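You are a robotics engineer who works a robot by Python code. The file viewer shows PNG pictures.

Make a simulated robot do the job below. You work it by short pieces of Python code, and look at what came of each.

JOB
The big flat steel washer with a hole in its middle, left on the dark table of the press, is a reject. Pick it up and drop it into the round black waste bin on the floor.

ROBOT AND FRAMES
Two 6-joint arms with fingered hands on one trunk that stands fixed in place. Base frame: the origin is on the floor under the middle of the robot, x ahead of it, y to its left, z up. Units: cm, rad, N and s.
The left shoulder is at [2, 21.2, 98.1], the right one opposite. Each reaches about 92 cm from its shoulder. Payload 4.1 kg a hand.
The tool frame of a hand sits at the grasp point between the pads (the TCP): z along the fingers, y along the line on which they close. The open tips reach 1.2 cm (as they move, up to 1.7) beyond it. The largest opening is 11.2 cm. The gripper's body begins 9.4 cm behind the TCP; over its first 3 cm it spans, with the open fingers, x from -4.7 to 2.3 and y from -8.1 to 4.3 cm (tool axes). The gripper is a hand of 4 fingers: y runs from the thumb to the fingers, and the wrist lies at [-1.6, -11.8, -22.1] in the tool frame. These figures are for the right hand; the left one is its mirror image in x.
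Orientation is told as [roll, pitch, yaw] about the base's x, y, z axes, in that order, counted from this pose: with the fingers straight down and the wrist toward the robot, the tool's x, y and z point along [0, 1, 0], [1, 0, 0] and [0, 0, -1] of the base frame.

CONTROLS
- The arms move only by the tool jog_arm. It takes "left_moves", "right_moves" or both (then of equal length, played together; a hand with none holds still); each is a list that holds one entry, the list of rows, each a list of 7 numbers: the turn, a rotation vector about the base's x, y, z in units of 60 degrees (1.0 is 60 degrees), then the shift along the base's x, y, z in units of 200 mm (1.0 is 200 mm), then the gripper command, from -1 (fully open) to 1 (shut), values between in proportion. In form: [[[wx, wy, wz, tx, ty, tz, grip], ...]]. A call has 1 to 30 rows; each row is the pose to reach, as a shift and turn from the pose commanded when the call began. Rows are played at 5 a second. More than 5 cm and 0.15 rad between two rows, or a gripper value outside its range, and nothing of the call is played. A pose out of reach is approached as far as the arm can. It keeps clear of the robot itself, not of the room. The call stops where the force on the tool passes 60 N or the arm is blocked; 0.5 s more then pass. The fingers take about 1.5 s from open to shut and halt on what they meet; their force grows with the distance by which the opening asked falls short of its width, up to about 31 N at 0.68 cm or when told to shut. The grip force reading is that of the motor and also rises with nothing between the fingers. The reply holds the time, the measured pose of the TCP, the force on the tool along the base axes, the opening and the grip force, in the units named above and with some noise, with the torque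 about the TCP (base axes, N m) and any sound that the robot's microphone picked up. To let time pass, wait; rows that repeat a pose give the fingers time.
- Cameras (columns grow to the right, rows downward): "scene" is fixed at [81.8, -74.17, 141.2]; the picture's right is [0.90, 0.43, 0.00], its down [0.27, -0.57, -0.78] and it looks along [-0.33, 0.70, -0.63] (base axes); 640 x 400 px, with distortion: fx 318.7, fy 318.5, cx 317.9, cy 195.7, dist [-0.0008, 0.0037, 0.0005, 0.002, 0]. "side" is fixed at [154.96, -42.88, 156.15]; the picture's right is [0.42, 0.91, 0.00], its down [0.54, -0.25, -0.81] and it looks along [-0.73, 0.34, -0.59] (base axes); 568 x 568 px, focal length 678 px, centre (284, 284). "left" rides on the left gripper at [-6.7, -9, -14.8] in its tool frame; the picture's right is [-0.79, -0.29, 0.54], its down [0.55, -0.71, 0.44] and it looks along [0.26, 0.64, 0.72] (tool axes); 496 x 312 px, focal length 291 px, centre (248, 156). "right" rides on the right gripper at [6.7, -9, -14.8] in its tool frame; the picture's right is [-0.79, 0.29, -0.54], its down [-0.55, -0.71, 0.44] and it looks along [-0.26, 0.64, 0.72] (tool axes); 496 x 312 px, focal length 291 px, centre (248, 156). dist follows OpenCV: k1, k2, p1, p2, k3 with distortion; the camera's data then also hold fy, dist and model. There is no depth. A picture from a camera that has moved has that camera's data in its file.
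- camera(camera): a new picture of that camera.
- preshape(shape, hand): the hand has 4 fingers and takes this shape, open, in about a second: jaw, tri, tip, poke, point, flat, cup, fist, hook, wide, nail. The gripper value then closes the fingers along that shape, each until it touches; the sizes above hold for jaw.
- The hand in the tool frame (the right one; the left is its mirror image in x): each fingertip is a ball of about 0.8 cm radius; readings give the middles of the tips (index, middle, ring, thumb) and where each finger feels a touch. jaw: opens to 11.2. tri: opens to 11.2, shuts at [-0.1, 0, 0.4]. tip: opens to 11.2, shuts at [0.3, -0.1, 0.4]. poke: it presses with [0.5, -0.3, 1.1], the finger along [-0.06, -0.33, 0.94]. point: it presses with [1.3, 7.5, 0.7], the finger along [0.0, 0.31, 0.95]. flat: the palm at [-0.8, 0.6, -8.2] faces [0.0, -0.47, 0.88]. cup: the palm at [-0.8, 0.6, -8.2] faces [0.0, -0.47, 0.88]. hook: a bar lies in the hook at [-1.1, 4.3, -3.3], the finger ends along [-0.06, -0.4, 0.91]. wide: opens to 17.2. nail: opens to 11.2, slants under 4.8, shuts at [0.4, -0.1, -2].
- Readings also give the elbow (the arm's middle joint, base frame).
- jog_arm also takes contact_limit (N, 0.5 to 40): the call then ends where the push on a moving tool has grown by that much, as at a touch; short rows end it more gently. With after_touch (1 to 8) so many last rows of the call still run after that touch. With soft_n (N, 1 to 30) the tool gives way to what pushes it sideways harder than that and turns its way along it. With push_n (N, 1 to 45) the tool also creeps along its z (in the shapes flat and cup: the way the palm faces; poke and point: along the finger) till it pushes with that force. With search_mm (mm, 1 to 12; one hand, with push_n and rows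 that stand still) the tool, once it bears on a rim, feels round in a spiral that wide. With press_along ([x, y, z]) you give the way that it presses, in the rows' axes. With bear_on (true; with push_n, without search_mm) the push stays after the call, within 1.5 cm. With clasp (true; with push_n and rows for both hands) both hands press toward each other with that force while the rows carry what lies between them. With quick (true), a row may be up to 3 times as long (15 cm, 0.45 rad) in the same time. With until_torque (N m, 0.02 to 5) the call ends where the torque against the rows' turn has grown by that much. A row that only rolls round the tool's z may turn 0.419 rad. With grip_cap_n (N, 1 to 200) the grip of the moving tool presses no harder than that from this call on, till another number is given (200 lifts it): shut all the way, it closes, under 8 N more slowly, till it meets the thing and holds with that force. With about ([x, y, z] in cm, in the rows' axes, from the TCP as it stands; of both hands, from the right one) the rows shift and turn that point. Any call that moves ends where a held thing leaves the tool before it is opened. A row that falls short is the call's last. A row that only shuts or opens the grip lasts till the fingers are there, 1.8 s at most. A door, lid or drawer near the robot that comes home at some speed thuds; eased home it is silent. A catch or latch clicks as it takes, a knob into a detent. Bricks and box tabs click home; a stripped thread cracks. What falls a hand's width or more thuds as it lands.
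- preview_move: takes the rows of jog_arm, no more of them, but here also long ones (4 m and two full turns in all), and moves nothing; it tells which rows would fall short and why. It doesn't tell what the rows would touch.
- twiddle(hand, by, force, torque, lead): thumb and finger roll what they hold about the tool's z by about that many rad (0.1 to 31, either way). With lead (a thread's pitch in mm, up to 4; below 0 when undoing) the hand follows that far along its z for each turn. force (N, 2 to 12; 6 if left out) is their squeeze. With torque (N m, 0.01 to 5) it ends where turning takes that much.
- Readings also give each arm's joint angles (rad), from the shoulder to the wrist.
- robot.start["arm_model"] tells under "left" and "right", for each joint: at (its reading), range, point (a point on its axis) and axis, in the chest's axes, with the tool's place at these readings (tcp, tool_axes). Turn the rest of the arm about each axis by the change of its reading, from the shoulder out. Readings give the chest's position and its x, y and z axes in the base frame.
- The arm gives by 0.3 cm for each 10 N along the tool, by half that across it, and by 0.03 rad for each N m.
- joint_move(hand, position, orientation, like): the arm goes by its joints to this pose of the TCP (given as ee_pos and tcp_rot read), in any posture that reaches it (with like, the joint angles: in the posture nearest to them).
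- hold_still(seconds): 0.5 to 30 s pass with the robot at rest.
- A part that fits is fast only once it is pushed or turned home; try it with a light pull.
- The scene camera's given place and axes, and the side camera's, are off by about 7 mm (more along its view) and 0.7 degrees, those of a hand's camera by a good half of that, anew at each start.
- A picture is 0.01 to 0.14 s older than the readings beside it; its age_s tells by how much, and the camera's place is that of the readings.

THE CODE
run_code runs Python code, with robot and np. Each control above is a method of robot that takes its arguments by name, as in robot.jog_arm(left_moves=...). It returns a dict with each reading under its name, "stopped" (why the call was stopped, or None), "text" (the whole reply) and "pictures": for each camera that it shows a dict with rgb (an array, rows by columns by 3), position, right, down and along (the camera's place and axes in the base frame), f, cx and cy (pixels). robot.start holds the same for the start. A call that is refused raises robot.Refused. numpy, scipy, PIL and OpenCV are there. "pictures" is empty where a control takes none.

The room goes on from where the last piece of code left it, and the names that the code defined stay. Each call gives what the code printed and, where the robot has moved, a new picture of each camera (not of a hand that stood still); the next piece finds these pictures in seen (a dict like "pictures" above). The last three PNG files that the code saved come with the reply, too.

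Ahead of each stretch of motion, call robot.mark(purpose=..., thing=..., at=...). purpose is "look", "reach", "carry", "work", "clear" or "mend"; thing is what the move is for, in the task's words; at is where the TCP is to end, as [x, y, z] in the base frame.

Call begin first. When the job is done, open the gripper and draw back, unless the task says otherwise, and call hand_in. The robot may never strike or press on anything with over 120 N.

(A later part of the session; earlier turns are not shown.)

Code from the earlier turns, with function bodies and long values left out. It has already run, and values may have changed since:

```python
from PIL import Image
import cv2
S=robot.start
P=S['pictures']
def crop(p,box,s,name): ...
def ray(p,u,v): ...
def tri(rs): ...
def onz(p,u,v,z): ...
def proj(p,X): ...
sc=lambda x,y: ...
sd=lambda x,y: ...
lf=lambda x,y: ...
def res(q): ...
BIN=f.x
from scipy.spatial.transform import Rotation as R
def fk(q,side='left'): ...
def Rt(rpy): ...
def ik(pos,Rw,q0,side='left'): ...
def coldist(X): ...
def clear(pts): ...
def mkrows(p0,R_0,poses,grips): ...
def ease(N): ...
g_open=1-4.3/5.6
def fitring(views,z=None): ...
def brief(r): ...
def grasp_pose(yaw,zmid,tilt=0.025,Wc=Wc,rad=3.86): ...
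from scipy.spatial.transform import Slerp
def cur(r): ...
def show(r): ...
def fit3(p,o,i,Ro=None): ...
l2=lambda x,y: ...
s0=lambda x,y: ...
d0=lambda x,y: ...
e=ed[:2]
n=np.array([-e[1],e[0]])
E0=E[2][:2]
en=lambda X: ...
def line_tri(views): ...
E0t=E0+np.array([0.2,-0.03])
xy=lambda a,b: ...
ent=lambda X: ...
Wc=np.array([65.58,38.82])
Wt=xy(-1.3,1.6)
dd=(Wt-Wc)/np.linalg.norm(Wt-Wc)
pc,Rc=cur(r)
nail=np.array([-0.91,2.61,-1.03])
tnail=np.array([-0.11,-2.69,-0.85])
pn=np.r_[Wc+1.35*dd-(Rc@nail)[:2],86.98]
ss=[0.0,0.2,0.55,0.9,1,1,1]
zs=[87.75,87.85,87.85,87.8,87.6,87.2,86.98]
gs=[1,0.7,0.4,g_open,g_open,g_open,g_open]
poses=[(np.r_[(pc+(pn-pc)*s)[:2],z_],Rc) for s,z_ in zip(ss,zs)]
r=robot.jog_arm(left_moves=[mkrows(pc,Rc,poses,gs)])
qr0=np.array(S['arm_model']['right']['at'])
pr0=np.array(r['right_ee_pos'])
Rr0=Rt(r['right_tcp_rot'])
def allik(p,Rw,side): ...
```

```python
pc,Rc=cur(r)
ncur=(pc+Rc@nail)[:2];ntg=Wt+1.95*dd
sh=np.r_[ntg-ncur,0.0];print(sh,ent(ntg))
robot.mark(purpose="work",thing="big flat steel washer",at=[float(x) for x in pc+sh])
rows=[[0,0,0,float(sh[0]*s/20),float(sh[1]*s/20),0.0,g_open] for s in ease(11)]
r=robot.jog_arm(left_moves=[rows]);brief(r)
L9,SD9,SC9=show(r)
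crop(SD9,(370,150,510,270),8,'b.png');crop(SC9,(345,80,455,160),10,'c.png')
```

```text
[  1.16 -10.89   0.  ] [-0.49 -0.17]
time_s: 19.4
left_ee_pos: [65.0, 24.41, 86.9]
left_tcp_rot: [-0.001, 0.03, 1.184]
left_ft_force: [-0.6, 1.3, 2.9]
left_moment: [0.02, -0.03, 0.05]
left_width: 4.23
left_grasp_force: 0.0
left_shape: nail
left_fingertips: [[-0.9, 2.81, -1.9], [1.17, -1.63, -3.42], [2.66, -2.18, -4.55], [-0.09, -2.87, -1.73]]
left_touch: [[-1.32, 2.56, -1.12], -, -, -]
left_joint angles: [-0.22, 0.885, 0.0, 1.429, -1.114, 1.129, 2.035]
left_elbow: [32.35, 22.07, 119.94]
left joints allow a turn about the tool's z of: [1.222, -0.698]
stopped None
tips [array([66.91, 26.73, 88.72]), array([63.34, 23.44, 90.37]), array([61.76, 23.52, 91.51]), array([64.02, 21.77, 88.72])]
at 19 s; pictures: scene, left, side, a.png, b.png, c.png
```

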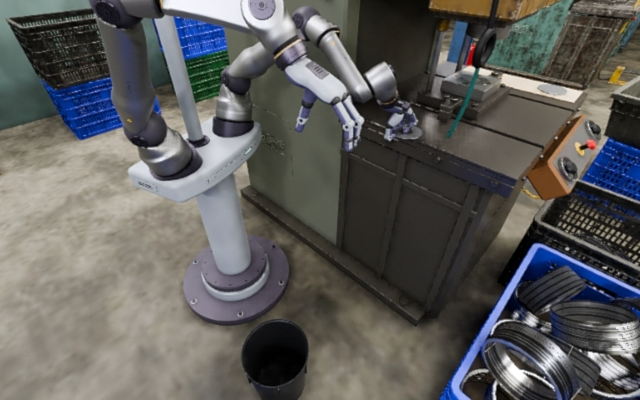

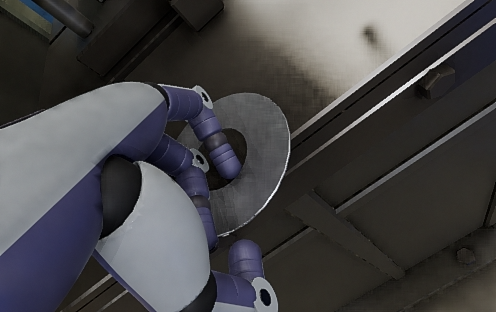

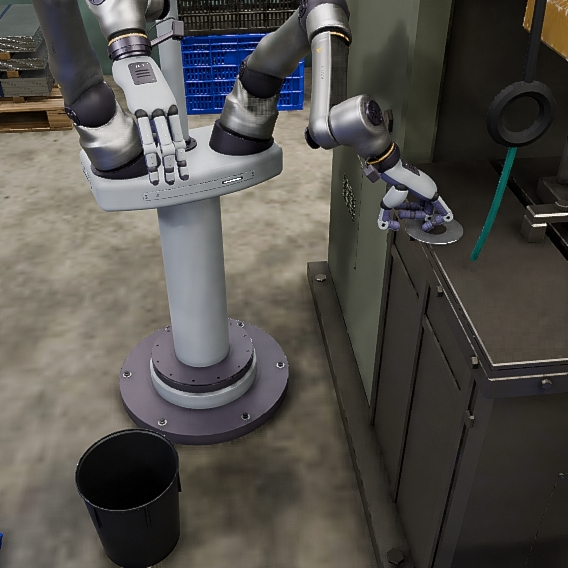

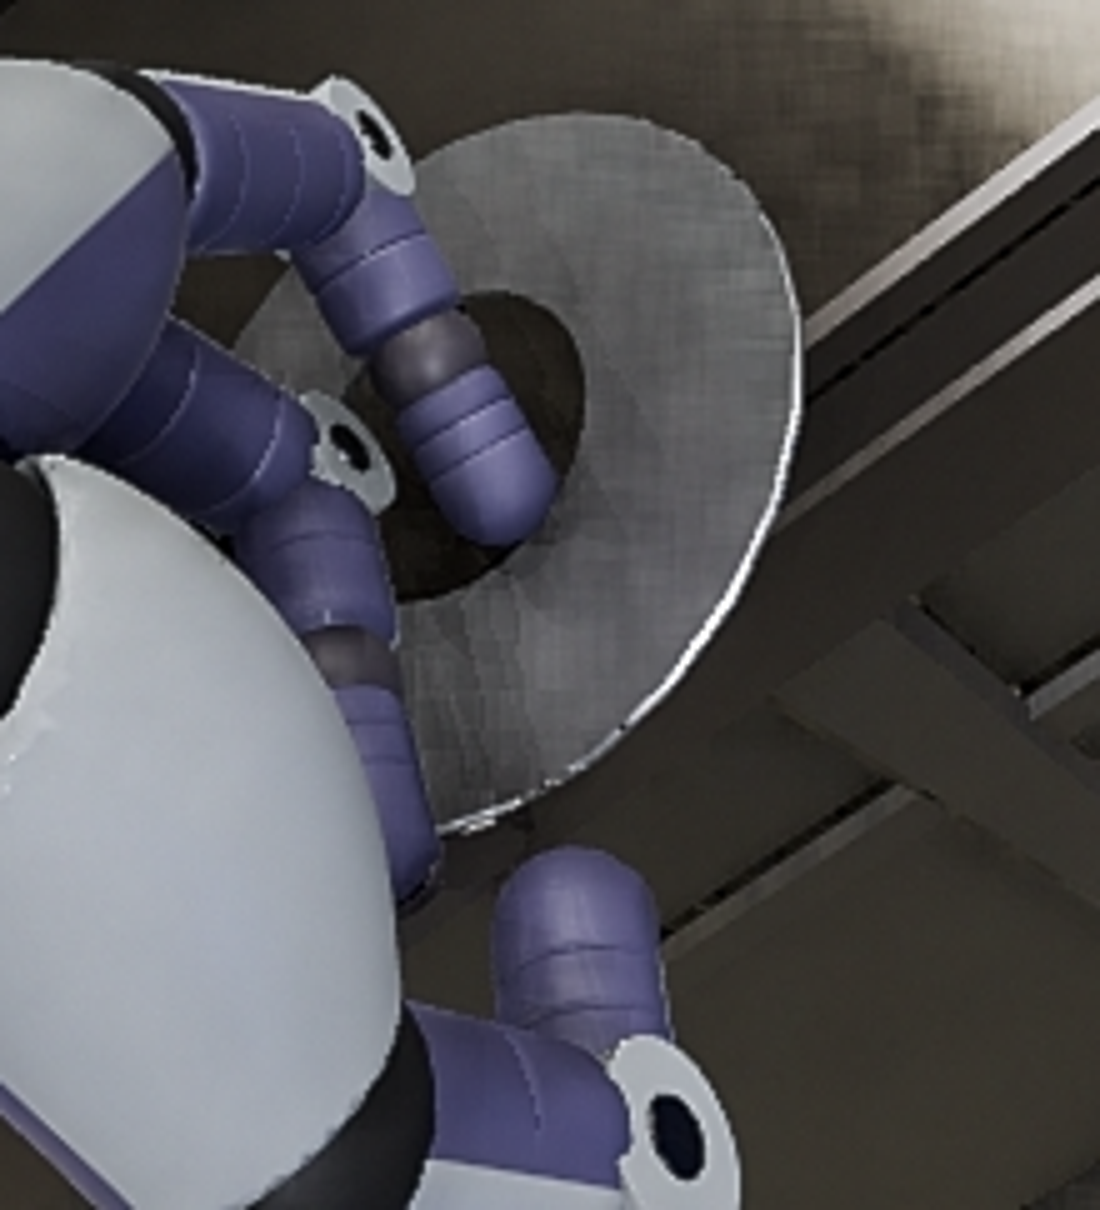

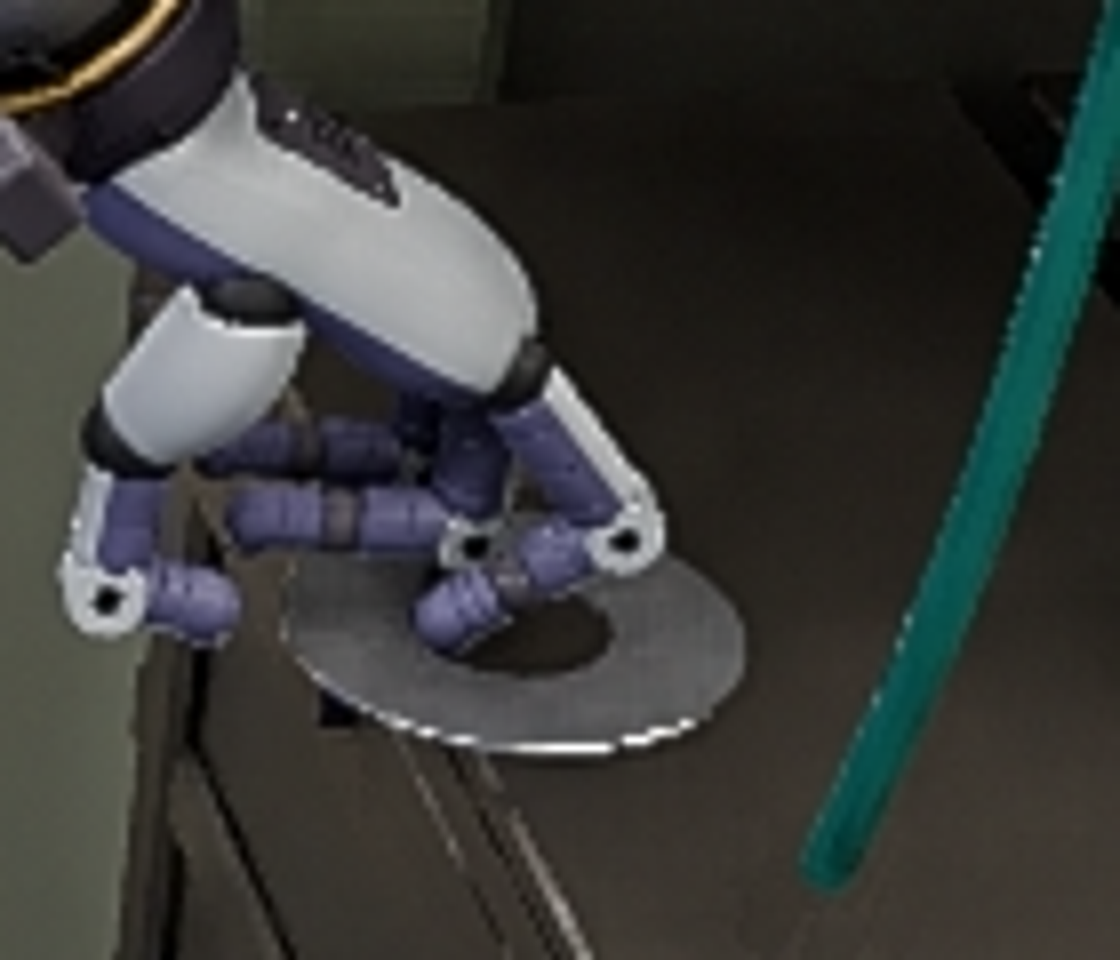

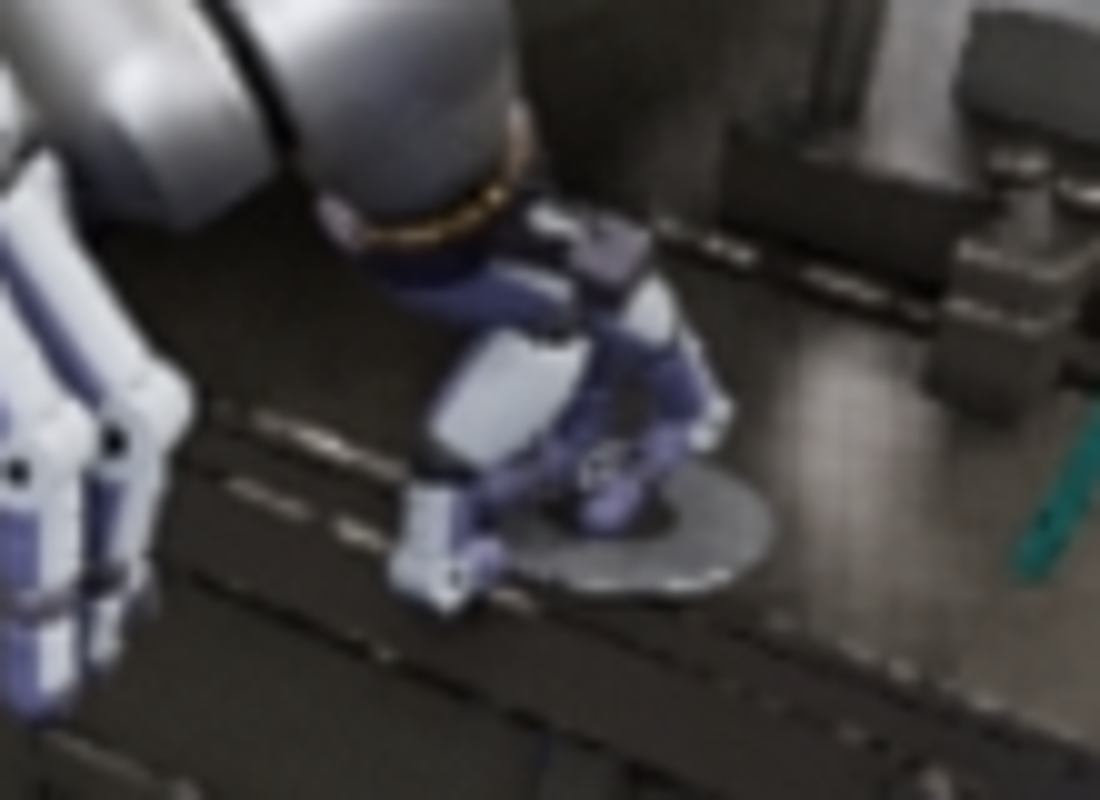

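```python
o9=[(130+x/5,70+y/5) for x,y in [(417,160),(500,124),(580,113),(670,129),(740,180),(785,255),(802,360),(788,480),(745,585),(690,660),(625,728),(545,790),(445,835),(240,342),(285,272)]]
i9=[(130+x/5,70+y/5) for x,y in [(460,296),(500,290),(550,308),(580,355),(583,410),(565,475),(520,548),(460,590),(400,603)]]
f3=fit3(L9,o9,i9);f2=fitring([(L9,o9,i9)],88.15);print(f3,f2)
Ed=np.array([onz(L9,130+x/5,70+y/5,87.9) for x,y in [(1098,98),(950,207),(806,320)]]);print(Ed,[en(x) for x in Ed])
cw=f2[0][:2];print('centre inside of edge',(cw-Ed[2][:2])@n, (np.array(f3[0][:2])-Ed[2][:2])@n,'true ent',ent(cw+[0.19,0.07]))
os9=[(370+x/8,150+y/8) for x,y in [(283,625),(310,672),(400,725),(500,752),(600,753),(690,725),(738,675),(745,635),(720,585),(672,552),(290,570)]]
is9=[(370+x/8,150+y/8) for x,y in [(455,658),(520,674),(580,665),(612,635),(585,598)]]
fs=fitring([(SD9,os9,is9)],88.35)[0];print('side',fs,ent(fs[:2]-[0.3,0.6]))
```

```text
([66.143, 19.256, 101.311, -0.307, 0.016, 5.42], np.float64(2.7417464046054173e-14)) (array([66.5 , 28.7 ,  5.37,  2.33, 88.4 ]), np.float64(0.0375157955692114))
[[74.58 23.91 87.9 ]
 [72.65 24.6  87.9 ]
 [70.59 25.25 87.9 ]] [array([ 7.85, -0.39, 87.9 ]), array([ 5.8 , -0.34, 87.9 ]), array([ 3.63, -0.37, 87.9 ])]
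centre inside of edge 1.9894755919905114 -7.0866747974159745 true ent [-1.37  1.71]
side [67.03 29.49  5.54  2.24 88.4 ] [-1.37  1.85]
at 19 s; pictures: none, as the robot has not moved
```

```python
Wc=np.array([66.7,28.8])
rpyP=[0,np.radians(-86),np.radians(65)];Rp=Rt(rpyP)
pinch=np.r_[Wc-4.0*n,88.2]-Rp@[-0.1,0,0.35]
ppre=pinch-Rp@[0,0,8]
print(pinch,ent(pinch),ppre)
qpre,err=ik(ppre,Rp,[-0.3,1.5,0,1.4,-0.8,-1.7,0],'right');print(qpre,err)
pl=np.array([59.5,25.0,104.0]);Rl=Rt([0,0,np.radians(45)])
ql,err=ik(pl,Rl,r['left_joint angles']);pL,ML,ptsL=fk(ql);print(ql,err,clear(ptsL))
def body(q,side):
    p,M,pts=fk(q,side);sx=1 if side=='right' else -1
    B=[pts[i]+(pts[j]-pts[i])*s for i,j in((1,3),(3,4),(4,5),(5,6)) for s in np.linspace(0,1,6)]
    B+=[p+M@[sx*a,b,c] for a,b,c in[(0,-6.4,0.3),(1.2,6.4,0.4),(-3.4,6.4,0),(0,0,-8),(-1,-5,-14),(6.7,-9,-14.8),(0,7,-5)]]
    return np.array(B)
BL=body(ql,'left')
for s in np.linspace(0,1,11):
    q=qr0+(qpre-qr0)*s;B=body(q,'right');p=fk(q,'right')[0]
    print(round(s,1),p,'to left',np.linalg.norm(B[:,None]-BL[None],axis=2).min().round(1),'max n',max(ent(b)[1] for b in B).round(1))
```

```text
[65.21 24.73 88.22] [-1.51 -2.58] [61.84 17.49 88.78]
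[-0.25  1.45  0.    1.45 -0.91 -1.68  0.04] 2.135806073422541e-14
[-0.32  0.49  0.    1.6  -1.06  1.09  1.57] 9.734973894128109e-13 [15.71 15.71 15.47 19.2 ]
0.0 [ 58.08 -19.43 108.77] to left 28.4 max n -43.2
0.1 [ 63.15 -14.28 106.22] to left 24.5 max n -36.2
0.2 [ 67.1   -8.88 103.65] to left 21.5 max n -29.2
0.3 [ 69.88  -3.45 101.13] to left 19.8 max n -22.7
0.4 [71.46  1.79 98.73] to left 19.7 max n -17.1
0.5 [71.91  6.61 96.52] to left 20.5 max n -12.5
0.6 [71.31 10.79 94.55] to left 16.8 max n -9.2
0.7 [69.82 14.1  92.83] to left 13.6 max n -7.1
0.8 [67.62 16.4  91.34] to left 11.7 max n -6.5
0.9 [64.9  17.55 90.03] to left 11.6 max n -7.4
1.0 [61.84 17.49 88.78] to left 10.7 max n -9.5
at 19 s; pictures: none, as the robot has not moved
```

```python
pc,Rc=cur(r)
robot.mark(purpose="clear",thing="big flat steel washer",at=[float(x) for x in pl])
sl=Slerp([0,1],R.from_matrix([Rc,Rl]))
b=np.r_[-dd*0.45,0]
poses=[(pc+b*0.7+[0,0,0.25],Rc),(pc+b+[0,0,1.4],Rc)]
p1=poses[-1][0]
for sz,sx in zip((0.15,0.35,0.57,0.77,0.92,1.0),(0.05,0.22,0.48,0.73,0.92,1.0)):
    poses.append((np.r_[(p1+(pl-p1)*sx)[:2],p1[2]+(pl[2]-p1[2])*sz],sl(sx).as_matrix()))
r=robot.jog_arm(left_moves=[mkrows(pc,Rc,poses,[g_open]*len(poses))]);brief(r)
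L10=robot.camera(camera='left')['pictures']['left'];SD10=robot.camera(camera='side')['pictures']['side']
crop(L10,(220,120,420,312),5,'a.png');crop(SD10,(370,170,510,290),8,'b.png')
```

```text
time_s: 21.5
left_ee_pos: [59.42, 25.28, 104.0]
left_tcp_rot: [0.0, 0.004, 0.784]
left_ft_force: [0.3, -0.2, -0.1]
left_moment: [0.01, 0.02, -0.01]
left_width: 4.28
left_grasp_force: 0.0
left_shape: nail
left_fingertips: [[-0.93, 2.9, -1.85], [1.17, -1.63, -3.42], [2.66, -2.18, -4.55], [-0.09, -2.87, -1.73]]
left_joint angles: [-0.319, 0.485, 0.0, 1.597, -1.056, 1.089, 1.56]
left_elbow: [21.66, 25.79, 129.82]
left joints allow a turn about the tool's z of: [2.094, -1.047]
stopped None
at 21 s; pictures: scene, left, side, a.png, b.png
```

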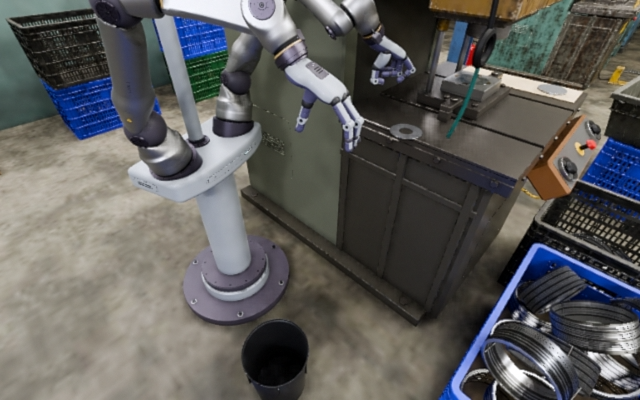

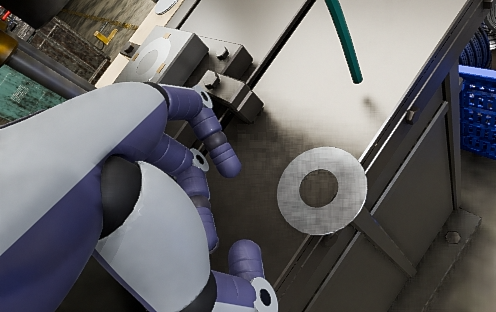

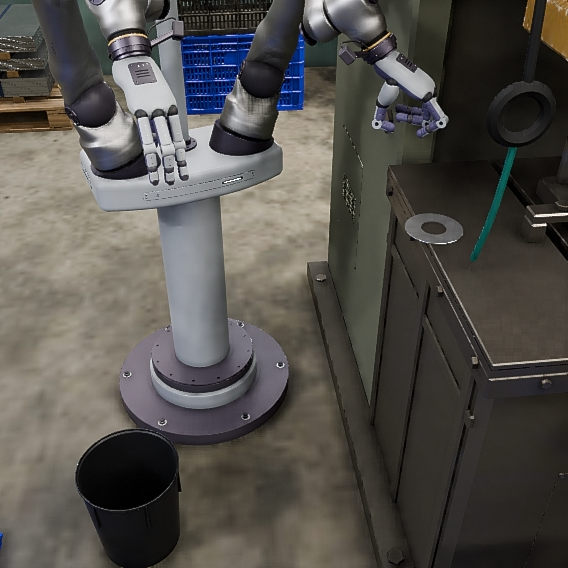

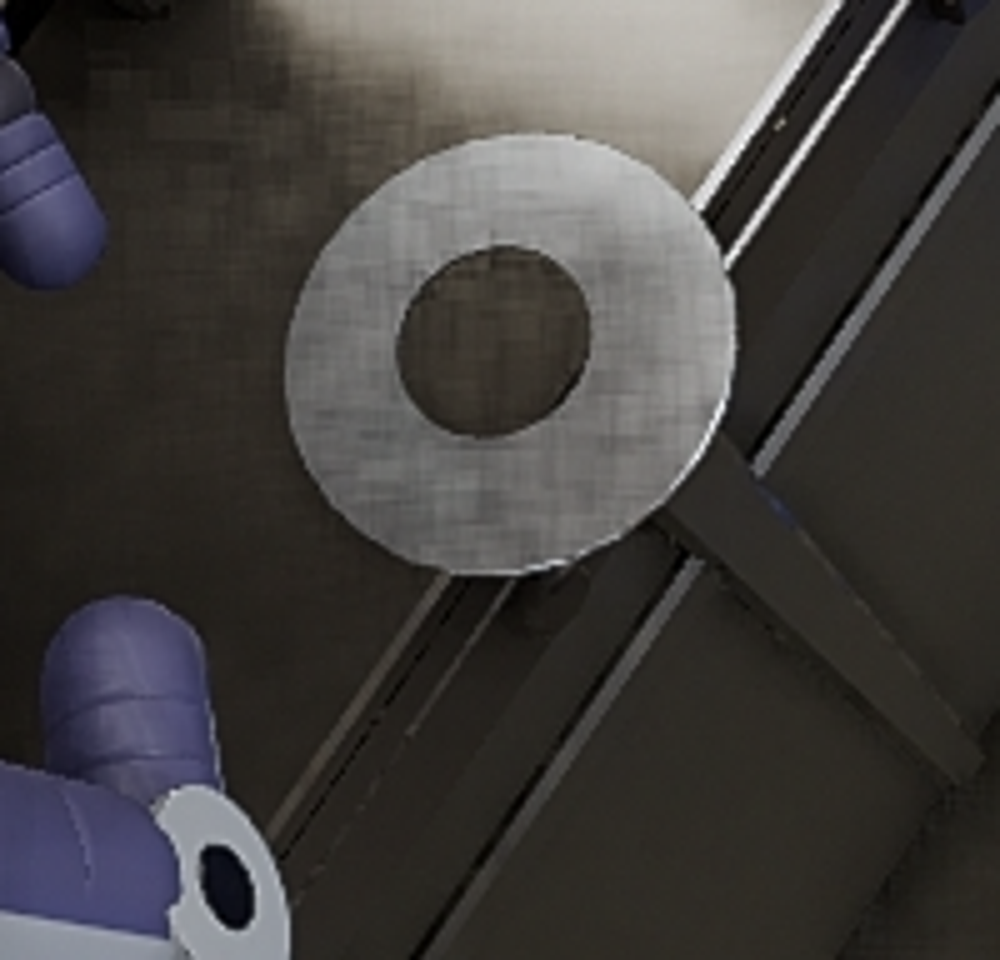

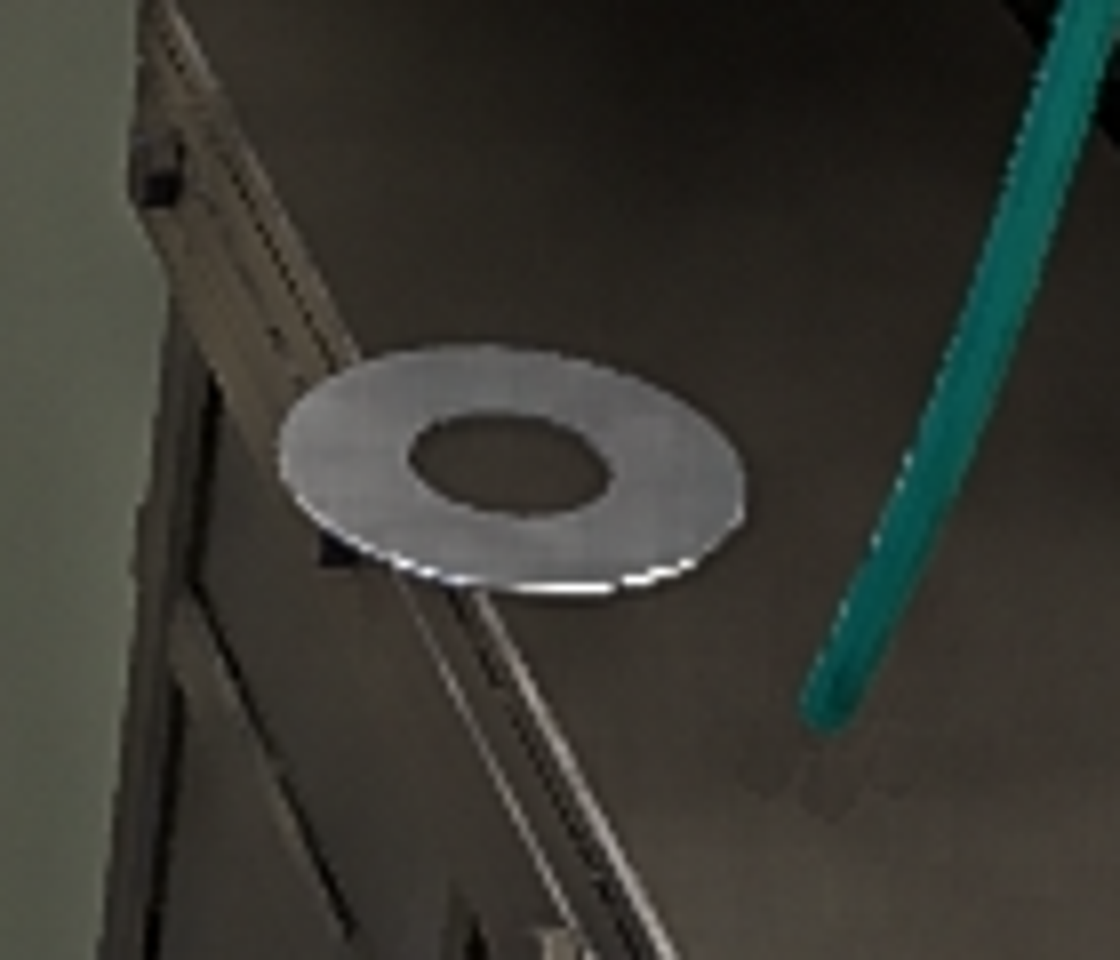

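```python
def briefR(r):
    print('\n'.join(l for l in r['text'].split('\n') if not l.startswith(('left','chest'))));print('stopped',r['stopped'])
def curR(r): return np.array(r['right_ee_pos']),Rt(r['right_tcp_rot'])
robot.mark(purpose="reach",thing="big flat steel washer",at=[float(x) for x in ppre])
r=robot.preshape(shape="tri",hand="right");print(r['right_fingertips'])
r=robot.joint_move(hand="right",position=[float(x) for x in ppre],orientation=[float(x) for x in rpyP],like=[float(x) for x in qpre]);briefR(r)
def showR(r):
    Ls=[robot.camera(camera=k)['pictures'][k] for k in('left','side','right','scene')]
    crop(Ls[0],(220,100,496,312),4,'a.png');crop(Ls[1],(320,170,510,310),6,'b.png');crop(Ls[2],(100,40,400,312),4,'c.png')
    p,Rw=curR(r)
    for t in r['right_fingertips']:
        X=p+Rw@np.array(t);print('tip',X,ent(X))
    return Ls
V=showR(r)
```

```text
[[1.21, 6.34, 0.42], [-1.1, 6.34, 0.34], [-2.68, -1.93, -3.94], [-0.01, -6.38, 0.24]]
Traceback (most recent call last):
  File "code29", line 7, in <module>
    r=robot.joint_move(hand="right",position=[float(x) for x in ppre],orientation=[float(x) for x in rpyP],like=[float(x) for x in qpre]);briefR(r)
Refused: it found no way there; nothing moved
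at 22 s; pictures: scene, side
```

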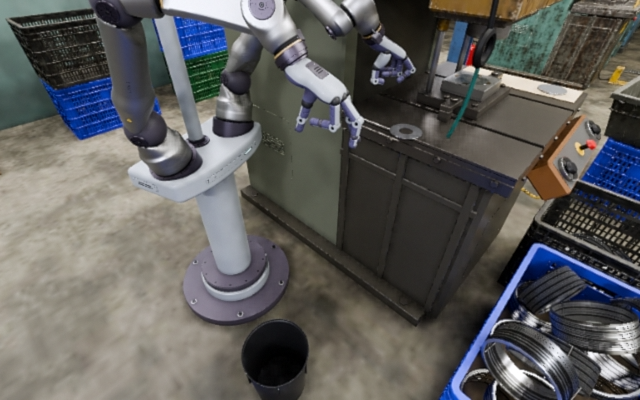

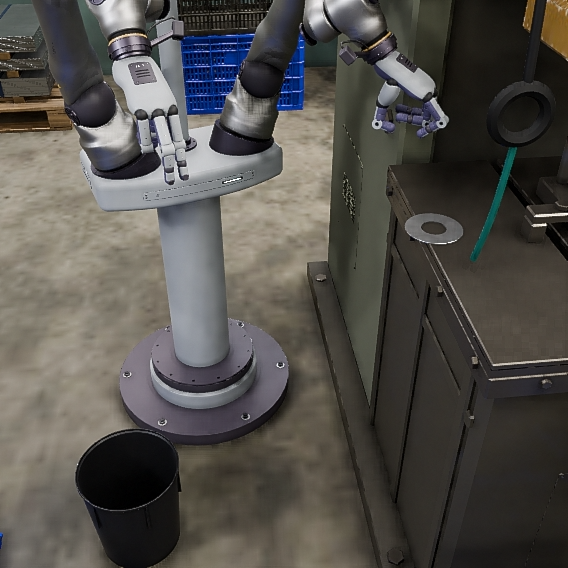

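```python
pr,Rr=curR(r)
def jpath(qa,qb,ss,side='right'):
    return [fk(qa+(qb-qa)*s,side)[:2] for s in ss]
poses=jpath(qr0,qpre,np.linspace(0,1,21)[1:])
pv=robot.preview_move(right_moves=[mkrows(pr,Rr,poses,[-1]*len(poses))]);print(pv['text']);print(pv.keys())
pv=robot.preview_move(right_moves=[mkrows(pr,Rr,[(ppre,Rp)],[-1])]);print(pv['text'])
```

```text
every row is in reach
right fingertips at the last pose, as now bent (base frame): [[61.2, 18.8, 95.1], [63.3, 17.9, 95.2], [62.7, 12.8, 87.2], [61.8, 17.3, 82.4]]
dict_keys(['stopped', 'text', 'every row is in reach', 'right fingertips at the last pose, as now bent (base frame)', 'pictures'])
right hand would fall short: row 1 (row 1: the arm can't take that pose from this posture; short by 33.1 cm and 1.431 rad; another posture of the arm reaches the last pose)
right fingertips at the last pose, as now bent (base frame): [[61.2, 18.8, 95.1], [63.3, 17.9, 95.2], [62.7, 12.8, 87.2], [61.8, 17.3, 82.4]]
at 22 s; pictures: scene, side
```

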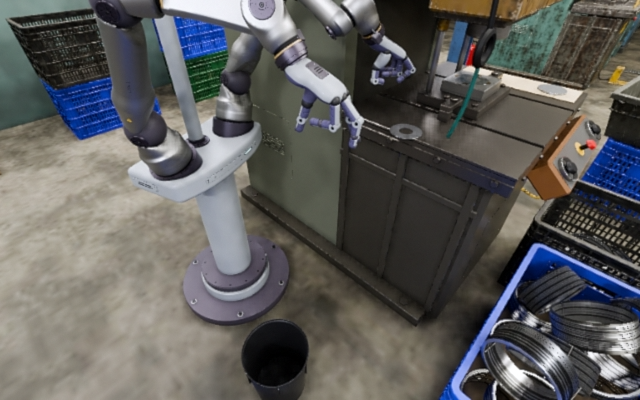

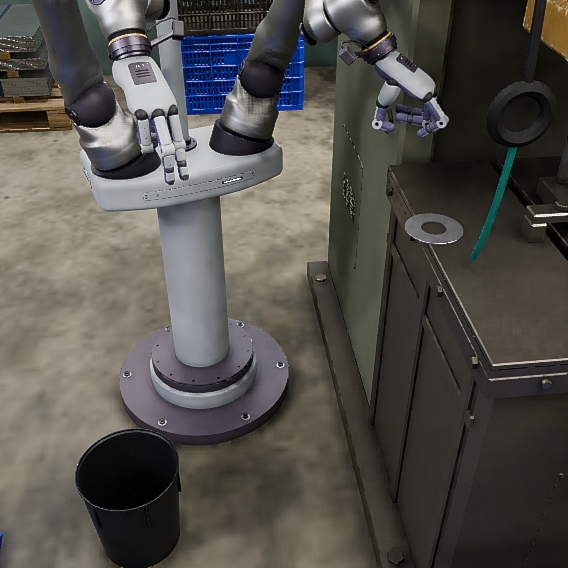

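```python
ppre=pinch-Rp@[0,0,5.5]
qpre,_=ik(ppre,Rp,qpre,'right');qb,_=ik(pinch-Rp@[0,0,17],Rp,qpre,'right')
qa=qr0+(qb-qr0)*0.5
def bez(s): return (1-s)**3*qr0+3*s*(1-s)**2*qa+3*s*s*(1-s)*qb+s**3*qpre
def retime(fn,N,ramp=3):
    ss=np.linspace(0,1,400);PP=[fn(s) for s in ss]
    d=[0]+[max(np.linalg.norm(b[0]-a[0])/5,R.from_matrix(b[1]@a[1].T).magnitude()/0.15) for a,b in zip(PP,PP[1:])]
    cum=np.cumsum(d)
    v=np.minimum(1,np.minimum((np.arange(N)+0.7)/ramp,(N-np.arange(N)-0.3)/ramp));t=np.cumsum(v)/v.sum()*cum[-1]
    print('length',cum[-1],'peak',cum[-1]/v.sum())
    return np.interp(t,cum,ss)
ss=retime(lambda s:fk(bez(s),'right')[:2],20)
poses=[fk(bez(s),'right')[:2] for s in ss]
for s,(p,M) in zip(ss,poses):
    B=body(bez(s),'right');print(round(s,2),p,bez(s),np.linalg.norm(B[:,None]-BL[None],axis=2).min().round(1),max(ent(b)[1] for b in B).round(1))
gP=1-3.8/5.6
grips=[-1+(gP+1)*np.clip((i-4)/10,0,1) for i in range(len(poses))]
rowsR=mkrows(pr,Rr,poses,grips)
print(robot.preview_move(right_moves=[rowsR])['text'])
```

```text
length 13.587190612628895 peak 0.7808730237143043
0.01 [ 58.73 -18.93 108.38] [-0.35  0.37  0.    1.58 -0.72  0.75  0.64] 28.0 -42.8
0.03 [ 60.26 -17.66 107.41] [-0.34  0.4   0.    1.59 -0.73  0.67  0.62] 27.0 -40.8
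0.06 [ 62.49 -15.53 105.83] [-0.33  0.45  0.    1.6  -0.75  0.54  0.58] 25.6 -37.6
0.1 [ 64.63 -13.06 104.07] [-0.32  0.5   0.    1.61 -0.77  0.39  0.54] 24.3 -34.1
0.14 [ 66.4  -10.49 102.31] [-0.3   0.55  0.    1.62 -0.79  0.25  0.5 ] 23.5 -30.8
0.18 [ 67.79  -7.86 100.59] [-0.29  0.61  0.    1.63 -0.81  0.1   0.45] 23.1 -27.5
0.22 [68.79 -5.19 98.91] [-0.28  0.66  0.    1.64 -0.83 -0.05  0.41] 23.1 -24.4
0.26 [69.41 -2.52 97.32] [-0.26  0.72  0.    1.65 -0.85 -0.19  0.37] 23.5 -21.6
0.3 [69.65  0.11 95.84] [-0.25  0.78  0.    1.65 -0.87 -0.34  0.33] 23.8 -19.0
0.35 [69.55  2.64 94.5 ] [-0.24  0.84  0.    1.66 -0.89 -0.49  0.29] 22.6 -16.7
0.39 [69.12  5.02 93.32] [-0.23  0.9   0.    1.66 -0.91 -0.65  0.25] 20.7 -14.8
0.44 [68.42  7.2  92.32] [-0.22  0.96  0.    1.66 -0.92 -0.8   0.21] 18.8 -13.3
0.49 [67.5   9.15 91.49] [-0.21  1.02  0.    1.66 -0.94 -0.95  0.17] 17.0 -12.2
0.55 [66.43 10.83 90.83] [-0.2   1.09  0.    1.65 -0.95 -1.1   0.13] 15.5 -11.5
0.61 [65.28 12.25 90.28] [-0.2   1.16  0.    1.64 -0.96 -1.25  0.1 ] 14.1 -11.1
0.68 [64.14 13.49 89.8 ] [-0.2   1.23  0.    1.61 -0.96 -1.39  0.07] 12.8 -10.9
0.77 [63.1  14.77 89.3 ] [-0.21  1.32  0.    1.56 -0.96 -1.53  0.05] 11.8 -10.8
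0.88 [62.47 16.69 88.76] [-0.24  1.42  0.    1.47 -0.93 -1.63  0.05] 11.2 -9.8
0.97 [62.67 18.87 88.57] [-0.27  1.48  0.    1.38 -0.89 -1.64  0.07] 11.2 -7.9
1.0 [62.89 19.75 88.61] [-0.29  1.5   0.    1.34 -0.87 -1.63  0.09] 10.9 -7.1
every row is in reach
right fingertips at the last pose, as now bent (base frame): [[62.2, 21.1, 94.9], [64.3, 20.1, 95.0], [63.7, 15.0, 87.0], [62.9, 19.6, 82.2]]
at 22 s; pictures: scene, side
```

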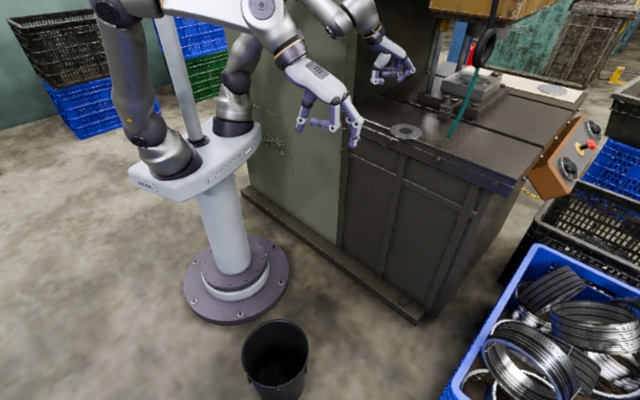

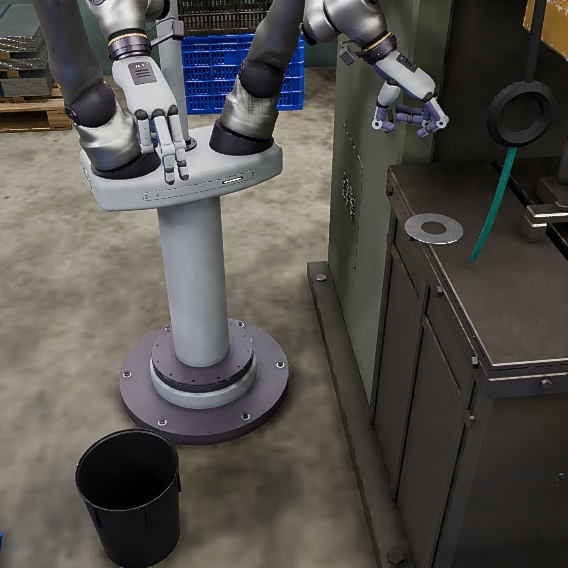

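```python
def showR(r):
    Ls=[robot.camera(camera=k)['pictures'][k] for k in('left','side','right','scene')]
    crop(Ls[0],(220,100,496,312),4,'a.png');crop(Ls[1],(320,170,510,310),6,'b.png');crop(Ls[2],(100,40,400,312),4,'c.png')
    p,Rw=curR(r)
    for t in r['right_fingertips']:
        X=p+Rw@np.array(t);print('tip',X,ent(X))
    return Ls
robot.mark(purpose="reach",thing="big flat steel washer",at=[float(x) for x in ppre])
r=robot.jog_arm(right_moves=[rowsR]);briefR(r)
V=showR(r)
```

```text
time_s: 26.8
right_ee_pos: [63.18, 19.86, 88.55]
right_tcp_rot: [0.044, -1.5, 1.091]
right_ft_force: [0.1, -0.9, 0.2]
right_moment: [0.04, 0.02, -0.01]
right_width: 3.62
right_grasp_force: 0.0
right_shape: tri
right_fingertips: [[0.82, 2.67, 0.47], [-1.1, 2.69, 0.4], [-2.71, -2.12, -4.51], [0.03, -2.69, 0.42]]
right_joint angles: [-0.291, 1.506, 0.0, 1.318, -0.867, -1.623, 0.103]
right_elbow: [37.71, -10.66, 100.76]
right joints allow a turn about the tool's z of: [4.712, -2.967]
stopped None
tip [62.72 20.8  91.18] [-2.64 -7.09]
tip [64.43 19.93 91.2 ] [-0.74 -7.39]
tip [63.67 14.5  86.75] [  0.23 -12.78]
tip [63.24 20.08 85.84] [-1.92 -7.61]
at 27 s; pictures: scene, right, side, a.png, b.png, c.png
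```

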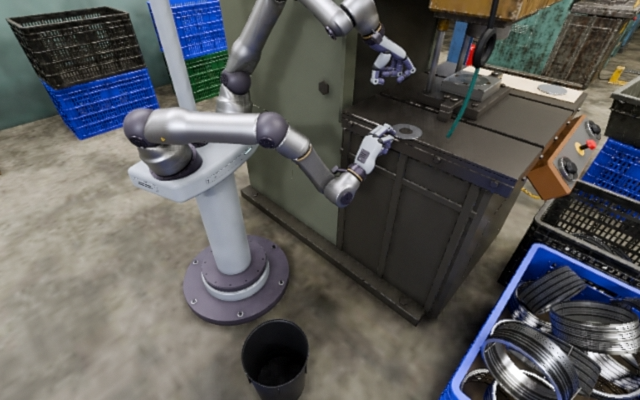

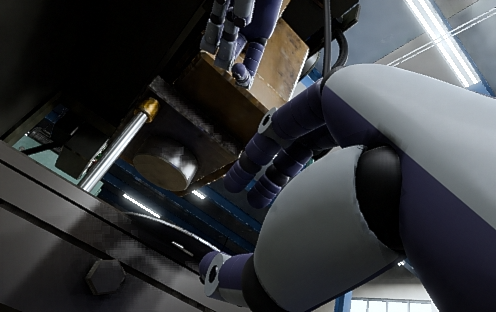

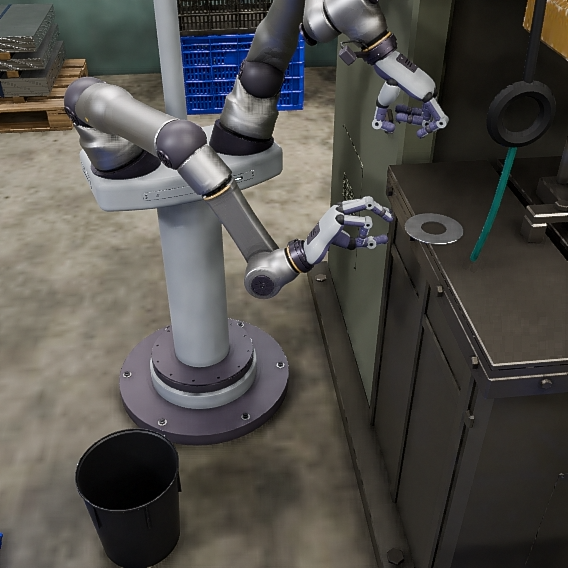

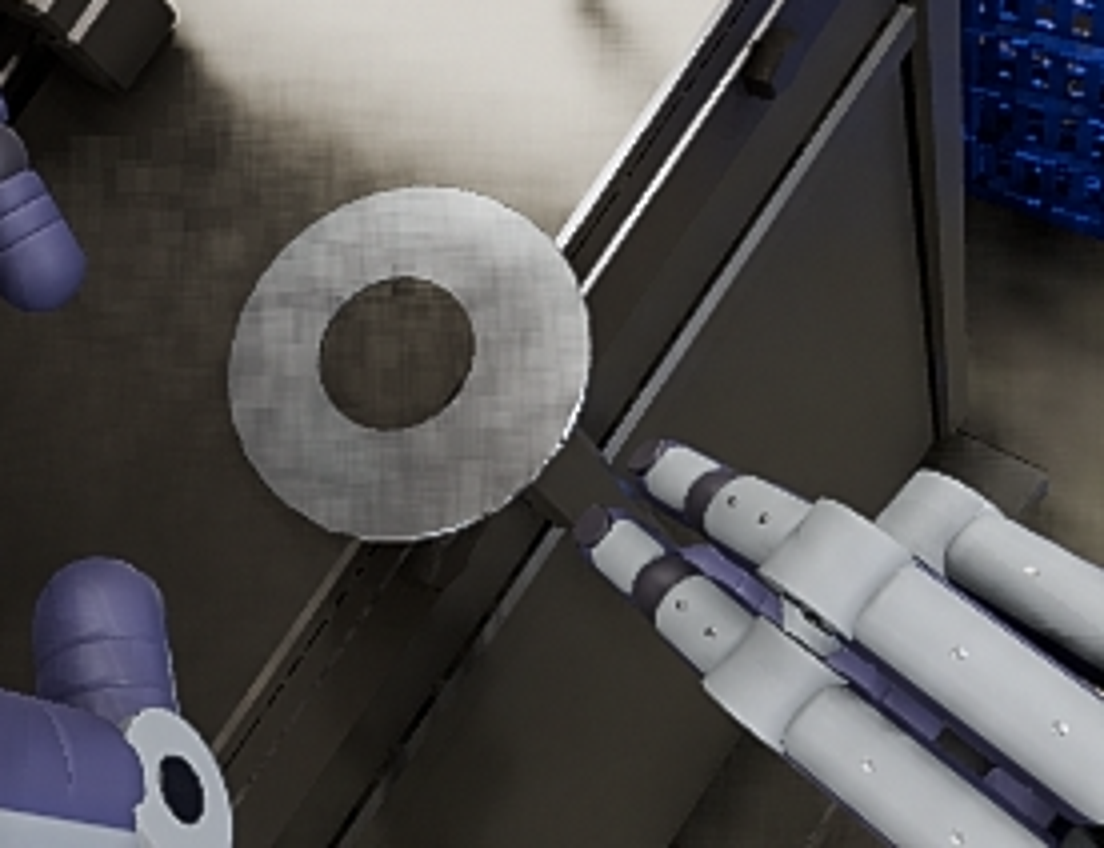

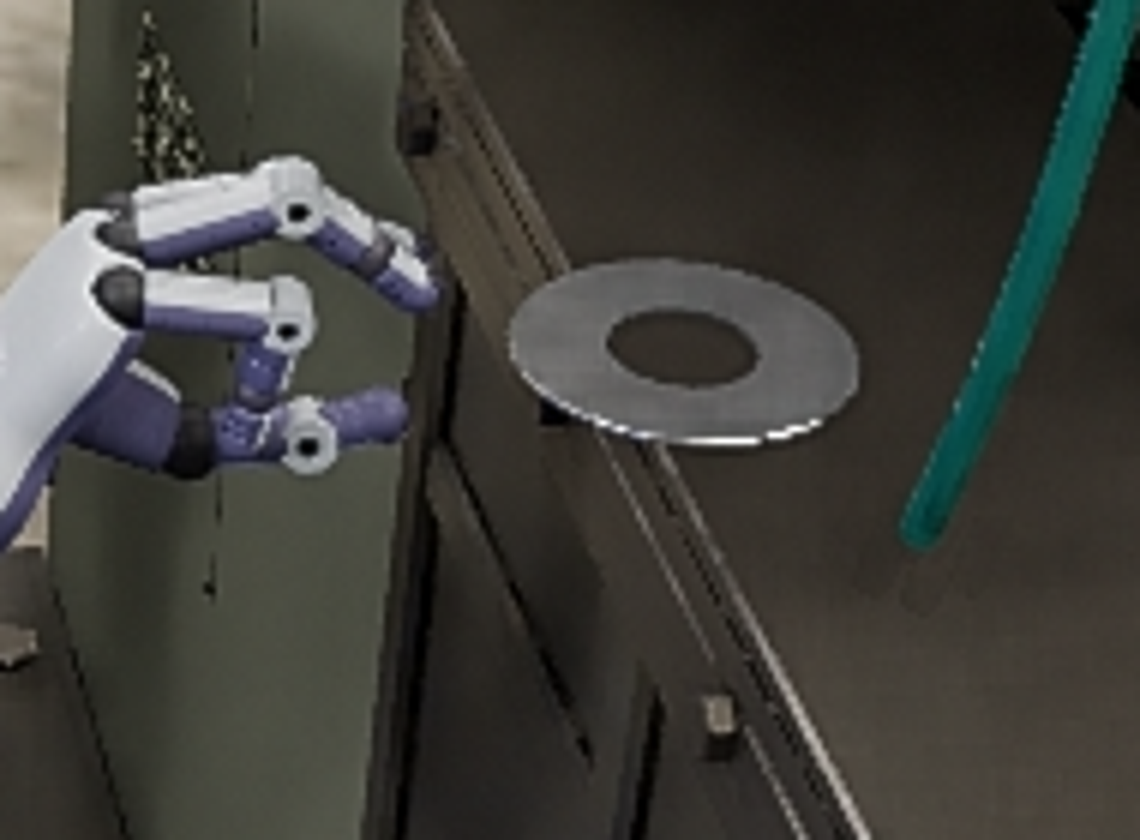

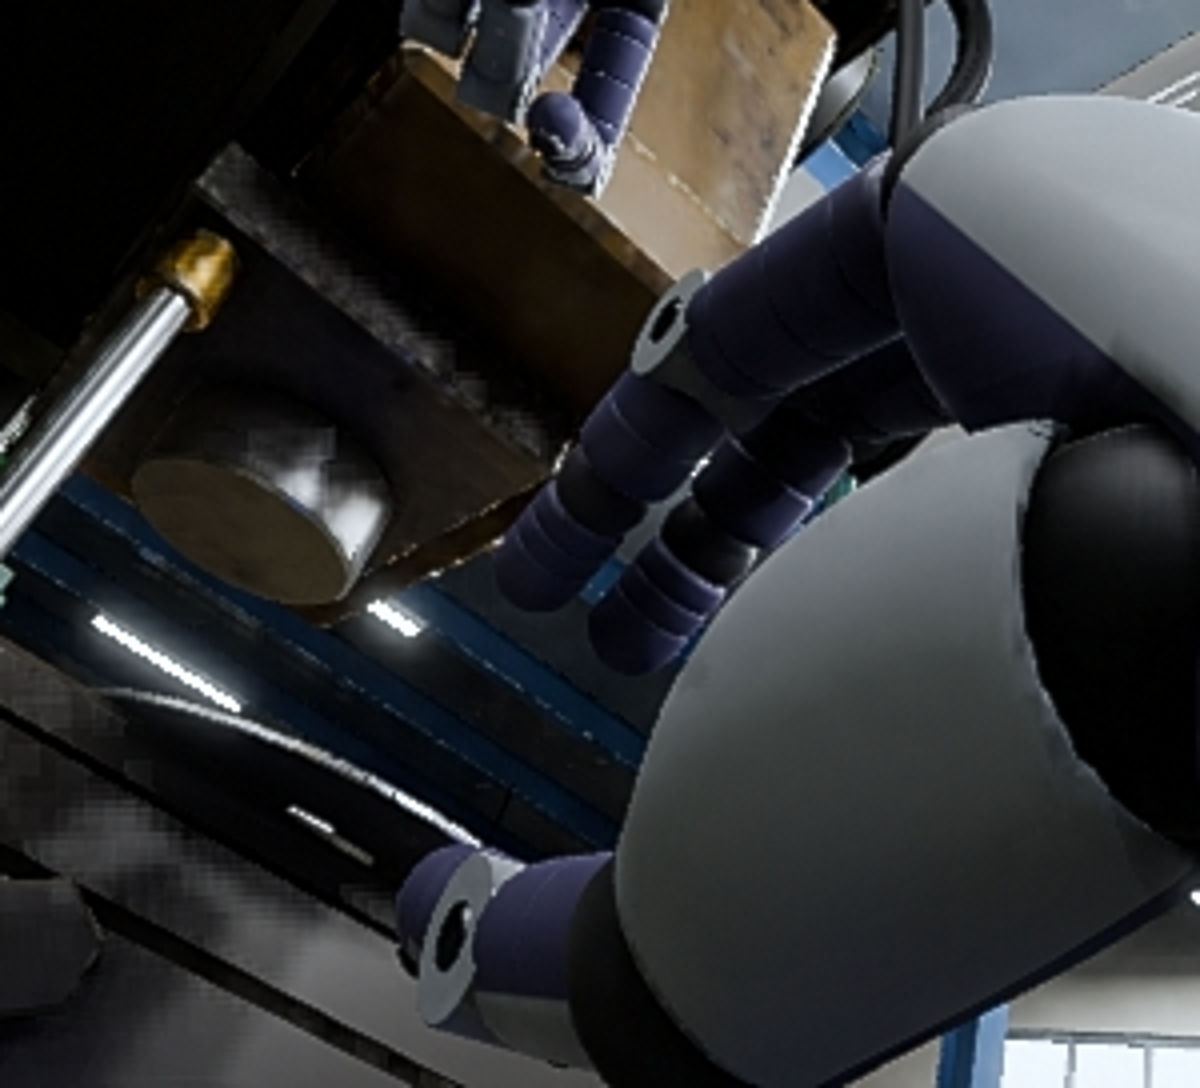

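```python
Lf,Sd,Rc_,Sc=V
p,Rw=curR(r);T=[p+Rw@np.array(t) for t in r['right_fingertips']]
for i in (0,1,3): print(i,'left',(proj(Lf,T[i])-[220,100])*4,'side',(proj(Sd,T[i])-[320,170])*6,'right',(proj(Rc_,T[i])-[100,40])*4)
oo=[(220+x/4,100+y/4) for x,y in [(430,186),(510,208),(570,265),(591,350),(570,437),(520,497),(400,541),(310,520),(250,460),(228,380),(260,272),(340,207)]]
ii=[(220+x/4,100+y/4) for x,y in [(405,276),(455,297),(475,345),(450,408),(390,432),(340,412),(318,360),(345,300)]]
fw=fitring([(Lf,oo,ii)],88.2)[0];print('washer left cam',fw,ent(fw[:2]))
print('edge',[ent(onz(Lf,220+x/4,100+y/4,87.9)) for x,y in [(722,0),(556,240),(350,543),(215,745)]])
print('mid tip',tri([ray(Lf,220+656/4,100+465/4),ray(Sd,320+415/6,170+290/6)]),T[1])
for X,ob in ((T[0],(603,533)),(T[1],(656,467))):
    o,d=ray(Lf,220+ob[0]/4,100+ob[1]/4);Y=o+d*((X[2]-o[2])/d[2]);print('seen-true',Y-X)
# rim seen from below by the right camera
for zz in (87.7,87.9,88.1):
    print(zz,[round(float(np.linalg.norm(onz(Rc_,100+x/4,40+y/4,zz)[:2]-Wc)),2) for x,y in [(130,700),(230,722),(330,762),(410,806),(470,843)]])
```

```text
0 left [638.22 536.89] side [385.51 267.14] right [589.97 561.78]
1 left [698.62 472.18] side [390.71 298.23] right [679.82 617.75]
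3 left [718.48 575.79] side [360.33 424.46] right [527.64 876.98]
washer left cam [66.6  29.04  5.46  2.4  88.4 ] [-1.54  1.94]
edge [array([12.11, -0.12]), array([ 3.61, -0.07]), array([-6.74, -0.1 ]), array([-13.39,  -0.18])]
mid tip (array([64.38, 20.81, 91.25]), [0.03, 0.03]) [64.43 19.93 91.2 ]
seen-true [-0.12  0.72  0.  ]
seen-true [-0.1   0.86  0.  ]
87.7 [5.23, 4.62, 4.22, 3.99, 4.16]
87.9 [5.06, 4.16, 3.62, 3.41, 3.72]
88.1 [4.98, 3.75, 3.03, 2.85, 3.34]
at 27 s; pictures: none, as the robot has not moved
```

```python
Mc=np.array([[-0.79,0.29,-0.54],[-0.55,-0.71,0.44],[-0.26,0.64,0.72]])
R0r=P['right'];Rs_=Rt(S['right_tcp_rot'])
A0=np.array([R0r['right'],R0r['down'],R0r['along']]).T;Ct=Rs_.T@A0;ct=Rs_.T@(R0r['position']-np.array(S['right_ee_pos']))
A=np.array([Rc_['right'],Rc_['down'],Rc_['along']]).T;Rnow=A@Ct.T;pnow=Rc_['position']-Rnow@ct
print('tcp from camera pose',pnow,p,R.from_matrix(Rnow@Rw.T).as_rotvec())
# start picture: tips projected against seen
for t in S['right_fingertips']: print(proj(R0r,np.array(S['right_ee_pos'])+Rs_@np.array(t)))
def mark_img(pic,pts,box,s,name):
    im=np.array(Image.fromarray(pic['rgb']).crop(box).resize(((box[2]-box[0])*s,(box[3]-box[1])*s),Image.BICUBIC)).astype(float)
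    im=(255*(im/255)**0.6).astype(np.uint8).copy()
    for X,rad in pts:
        uv=(proj(pic,X)-box[:2])*s;rr=rad*pic['f']/((X-pic['position'])@pic['along'])*s
        cv2.circle(im,tuple(int(v) for v in uv),max(1,int(rr)),(255,0,0),1)
    Image.fromarray(im).save(name)
Tn=[pnow+Rnow@np.array(t) for t in r['right_fingertips']]
ring=lambda z,rad=5.42:[(np.r_[Wc+rad*np.array([np.cos(a),np.sin(a)]),z],0.03) for a in np.linspace(0,6.28,60)]
mark_img(Rc_,[(Tn[i],0.8) for i in(0,1,3)]+ring(87.9),(100,140,300,312),6,'a.png')
mark_img(Lf,[(Tn[i],0.8) for i in(0,1,3)]+ring(88.2),(260,130,440,280),6,'b.png')
mark_img(Sd,[(Tn[i],0.8) for i in(0,1,3)]+ring(88.2),(350,190,470,260),10,'c.png')
```

```text
tcp from camera pose [63.22 20.06 88.27] [63.18 19.86 88.55] [ 0.   -0.    0.01]
[254.64 143.81]
[278.59 160.1 ]
[303.97 173.82]
[205.17 336.17]
at 27 s; pictures: a.png, b.png, c.png
```

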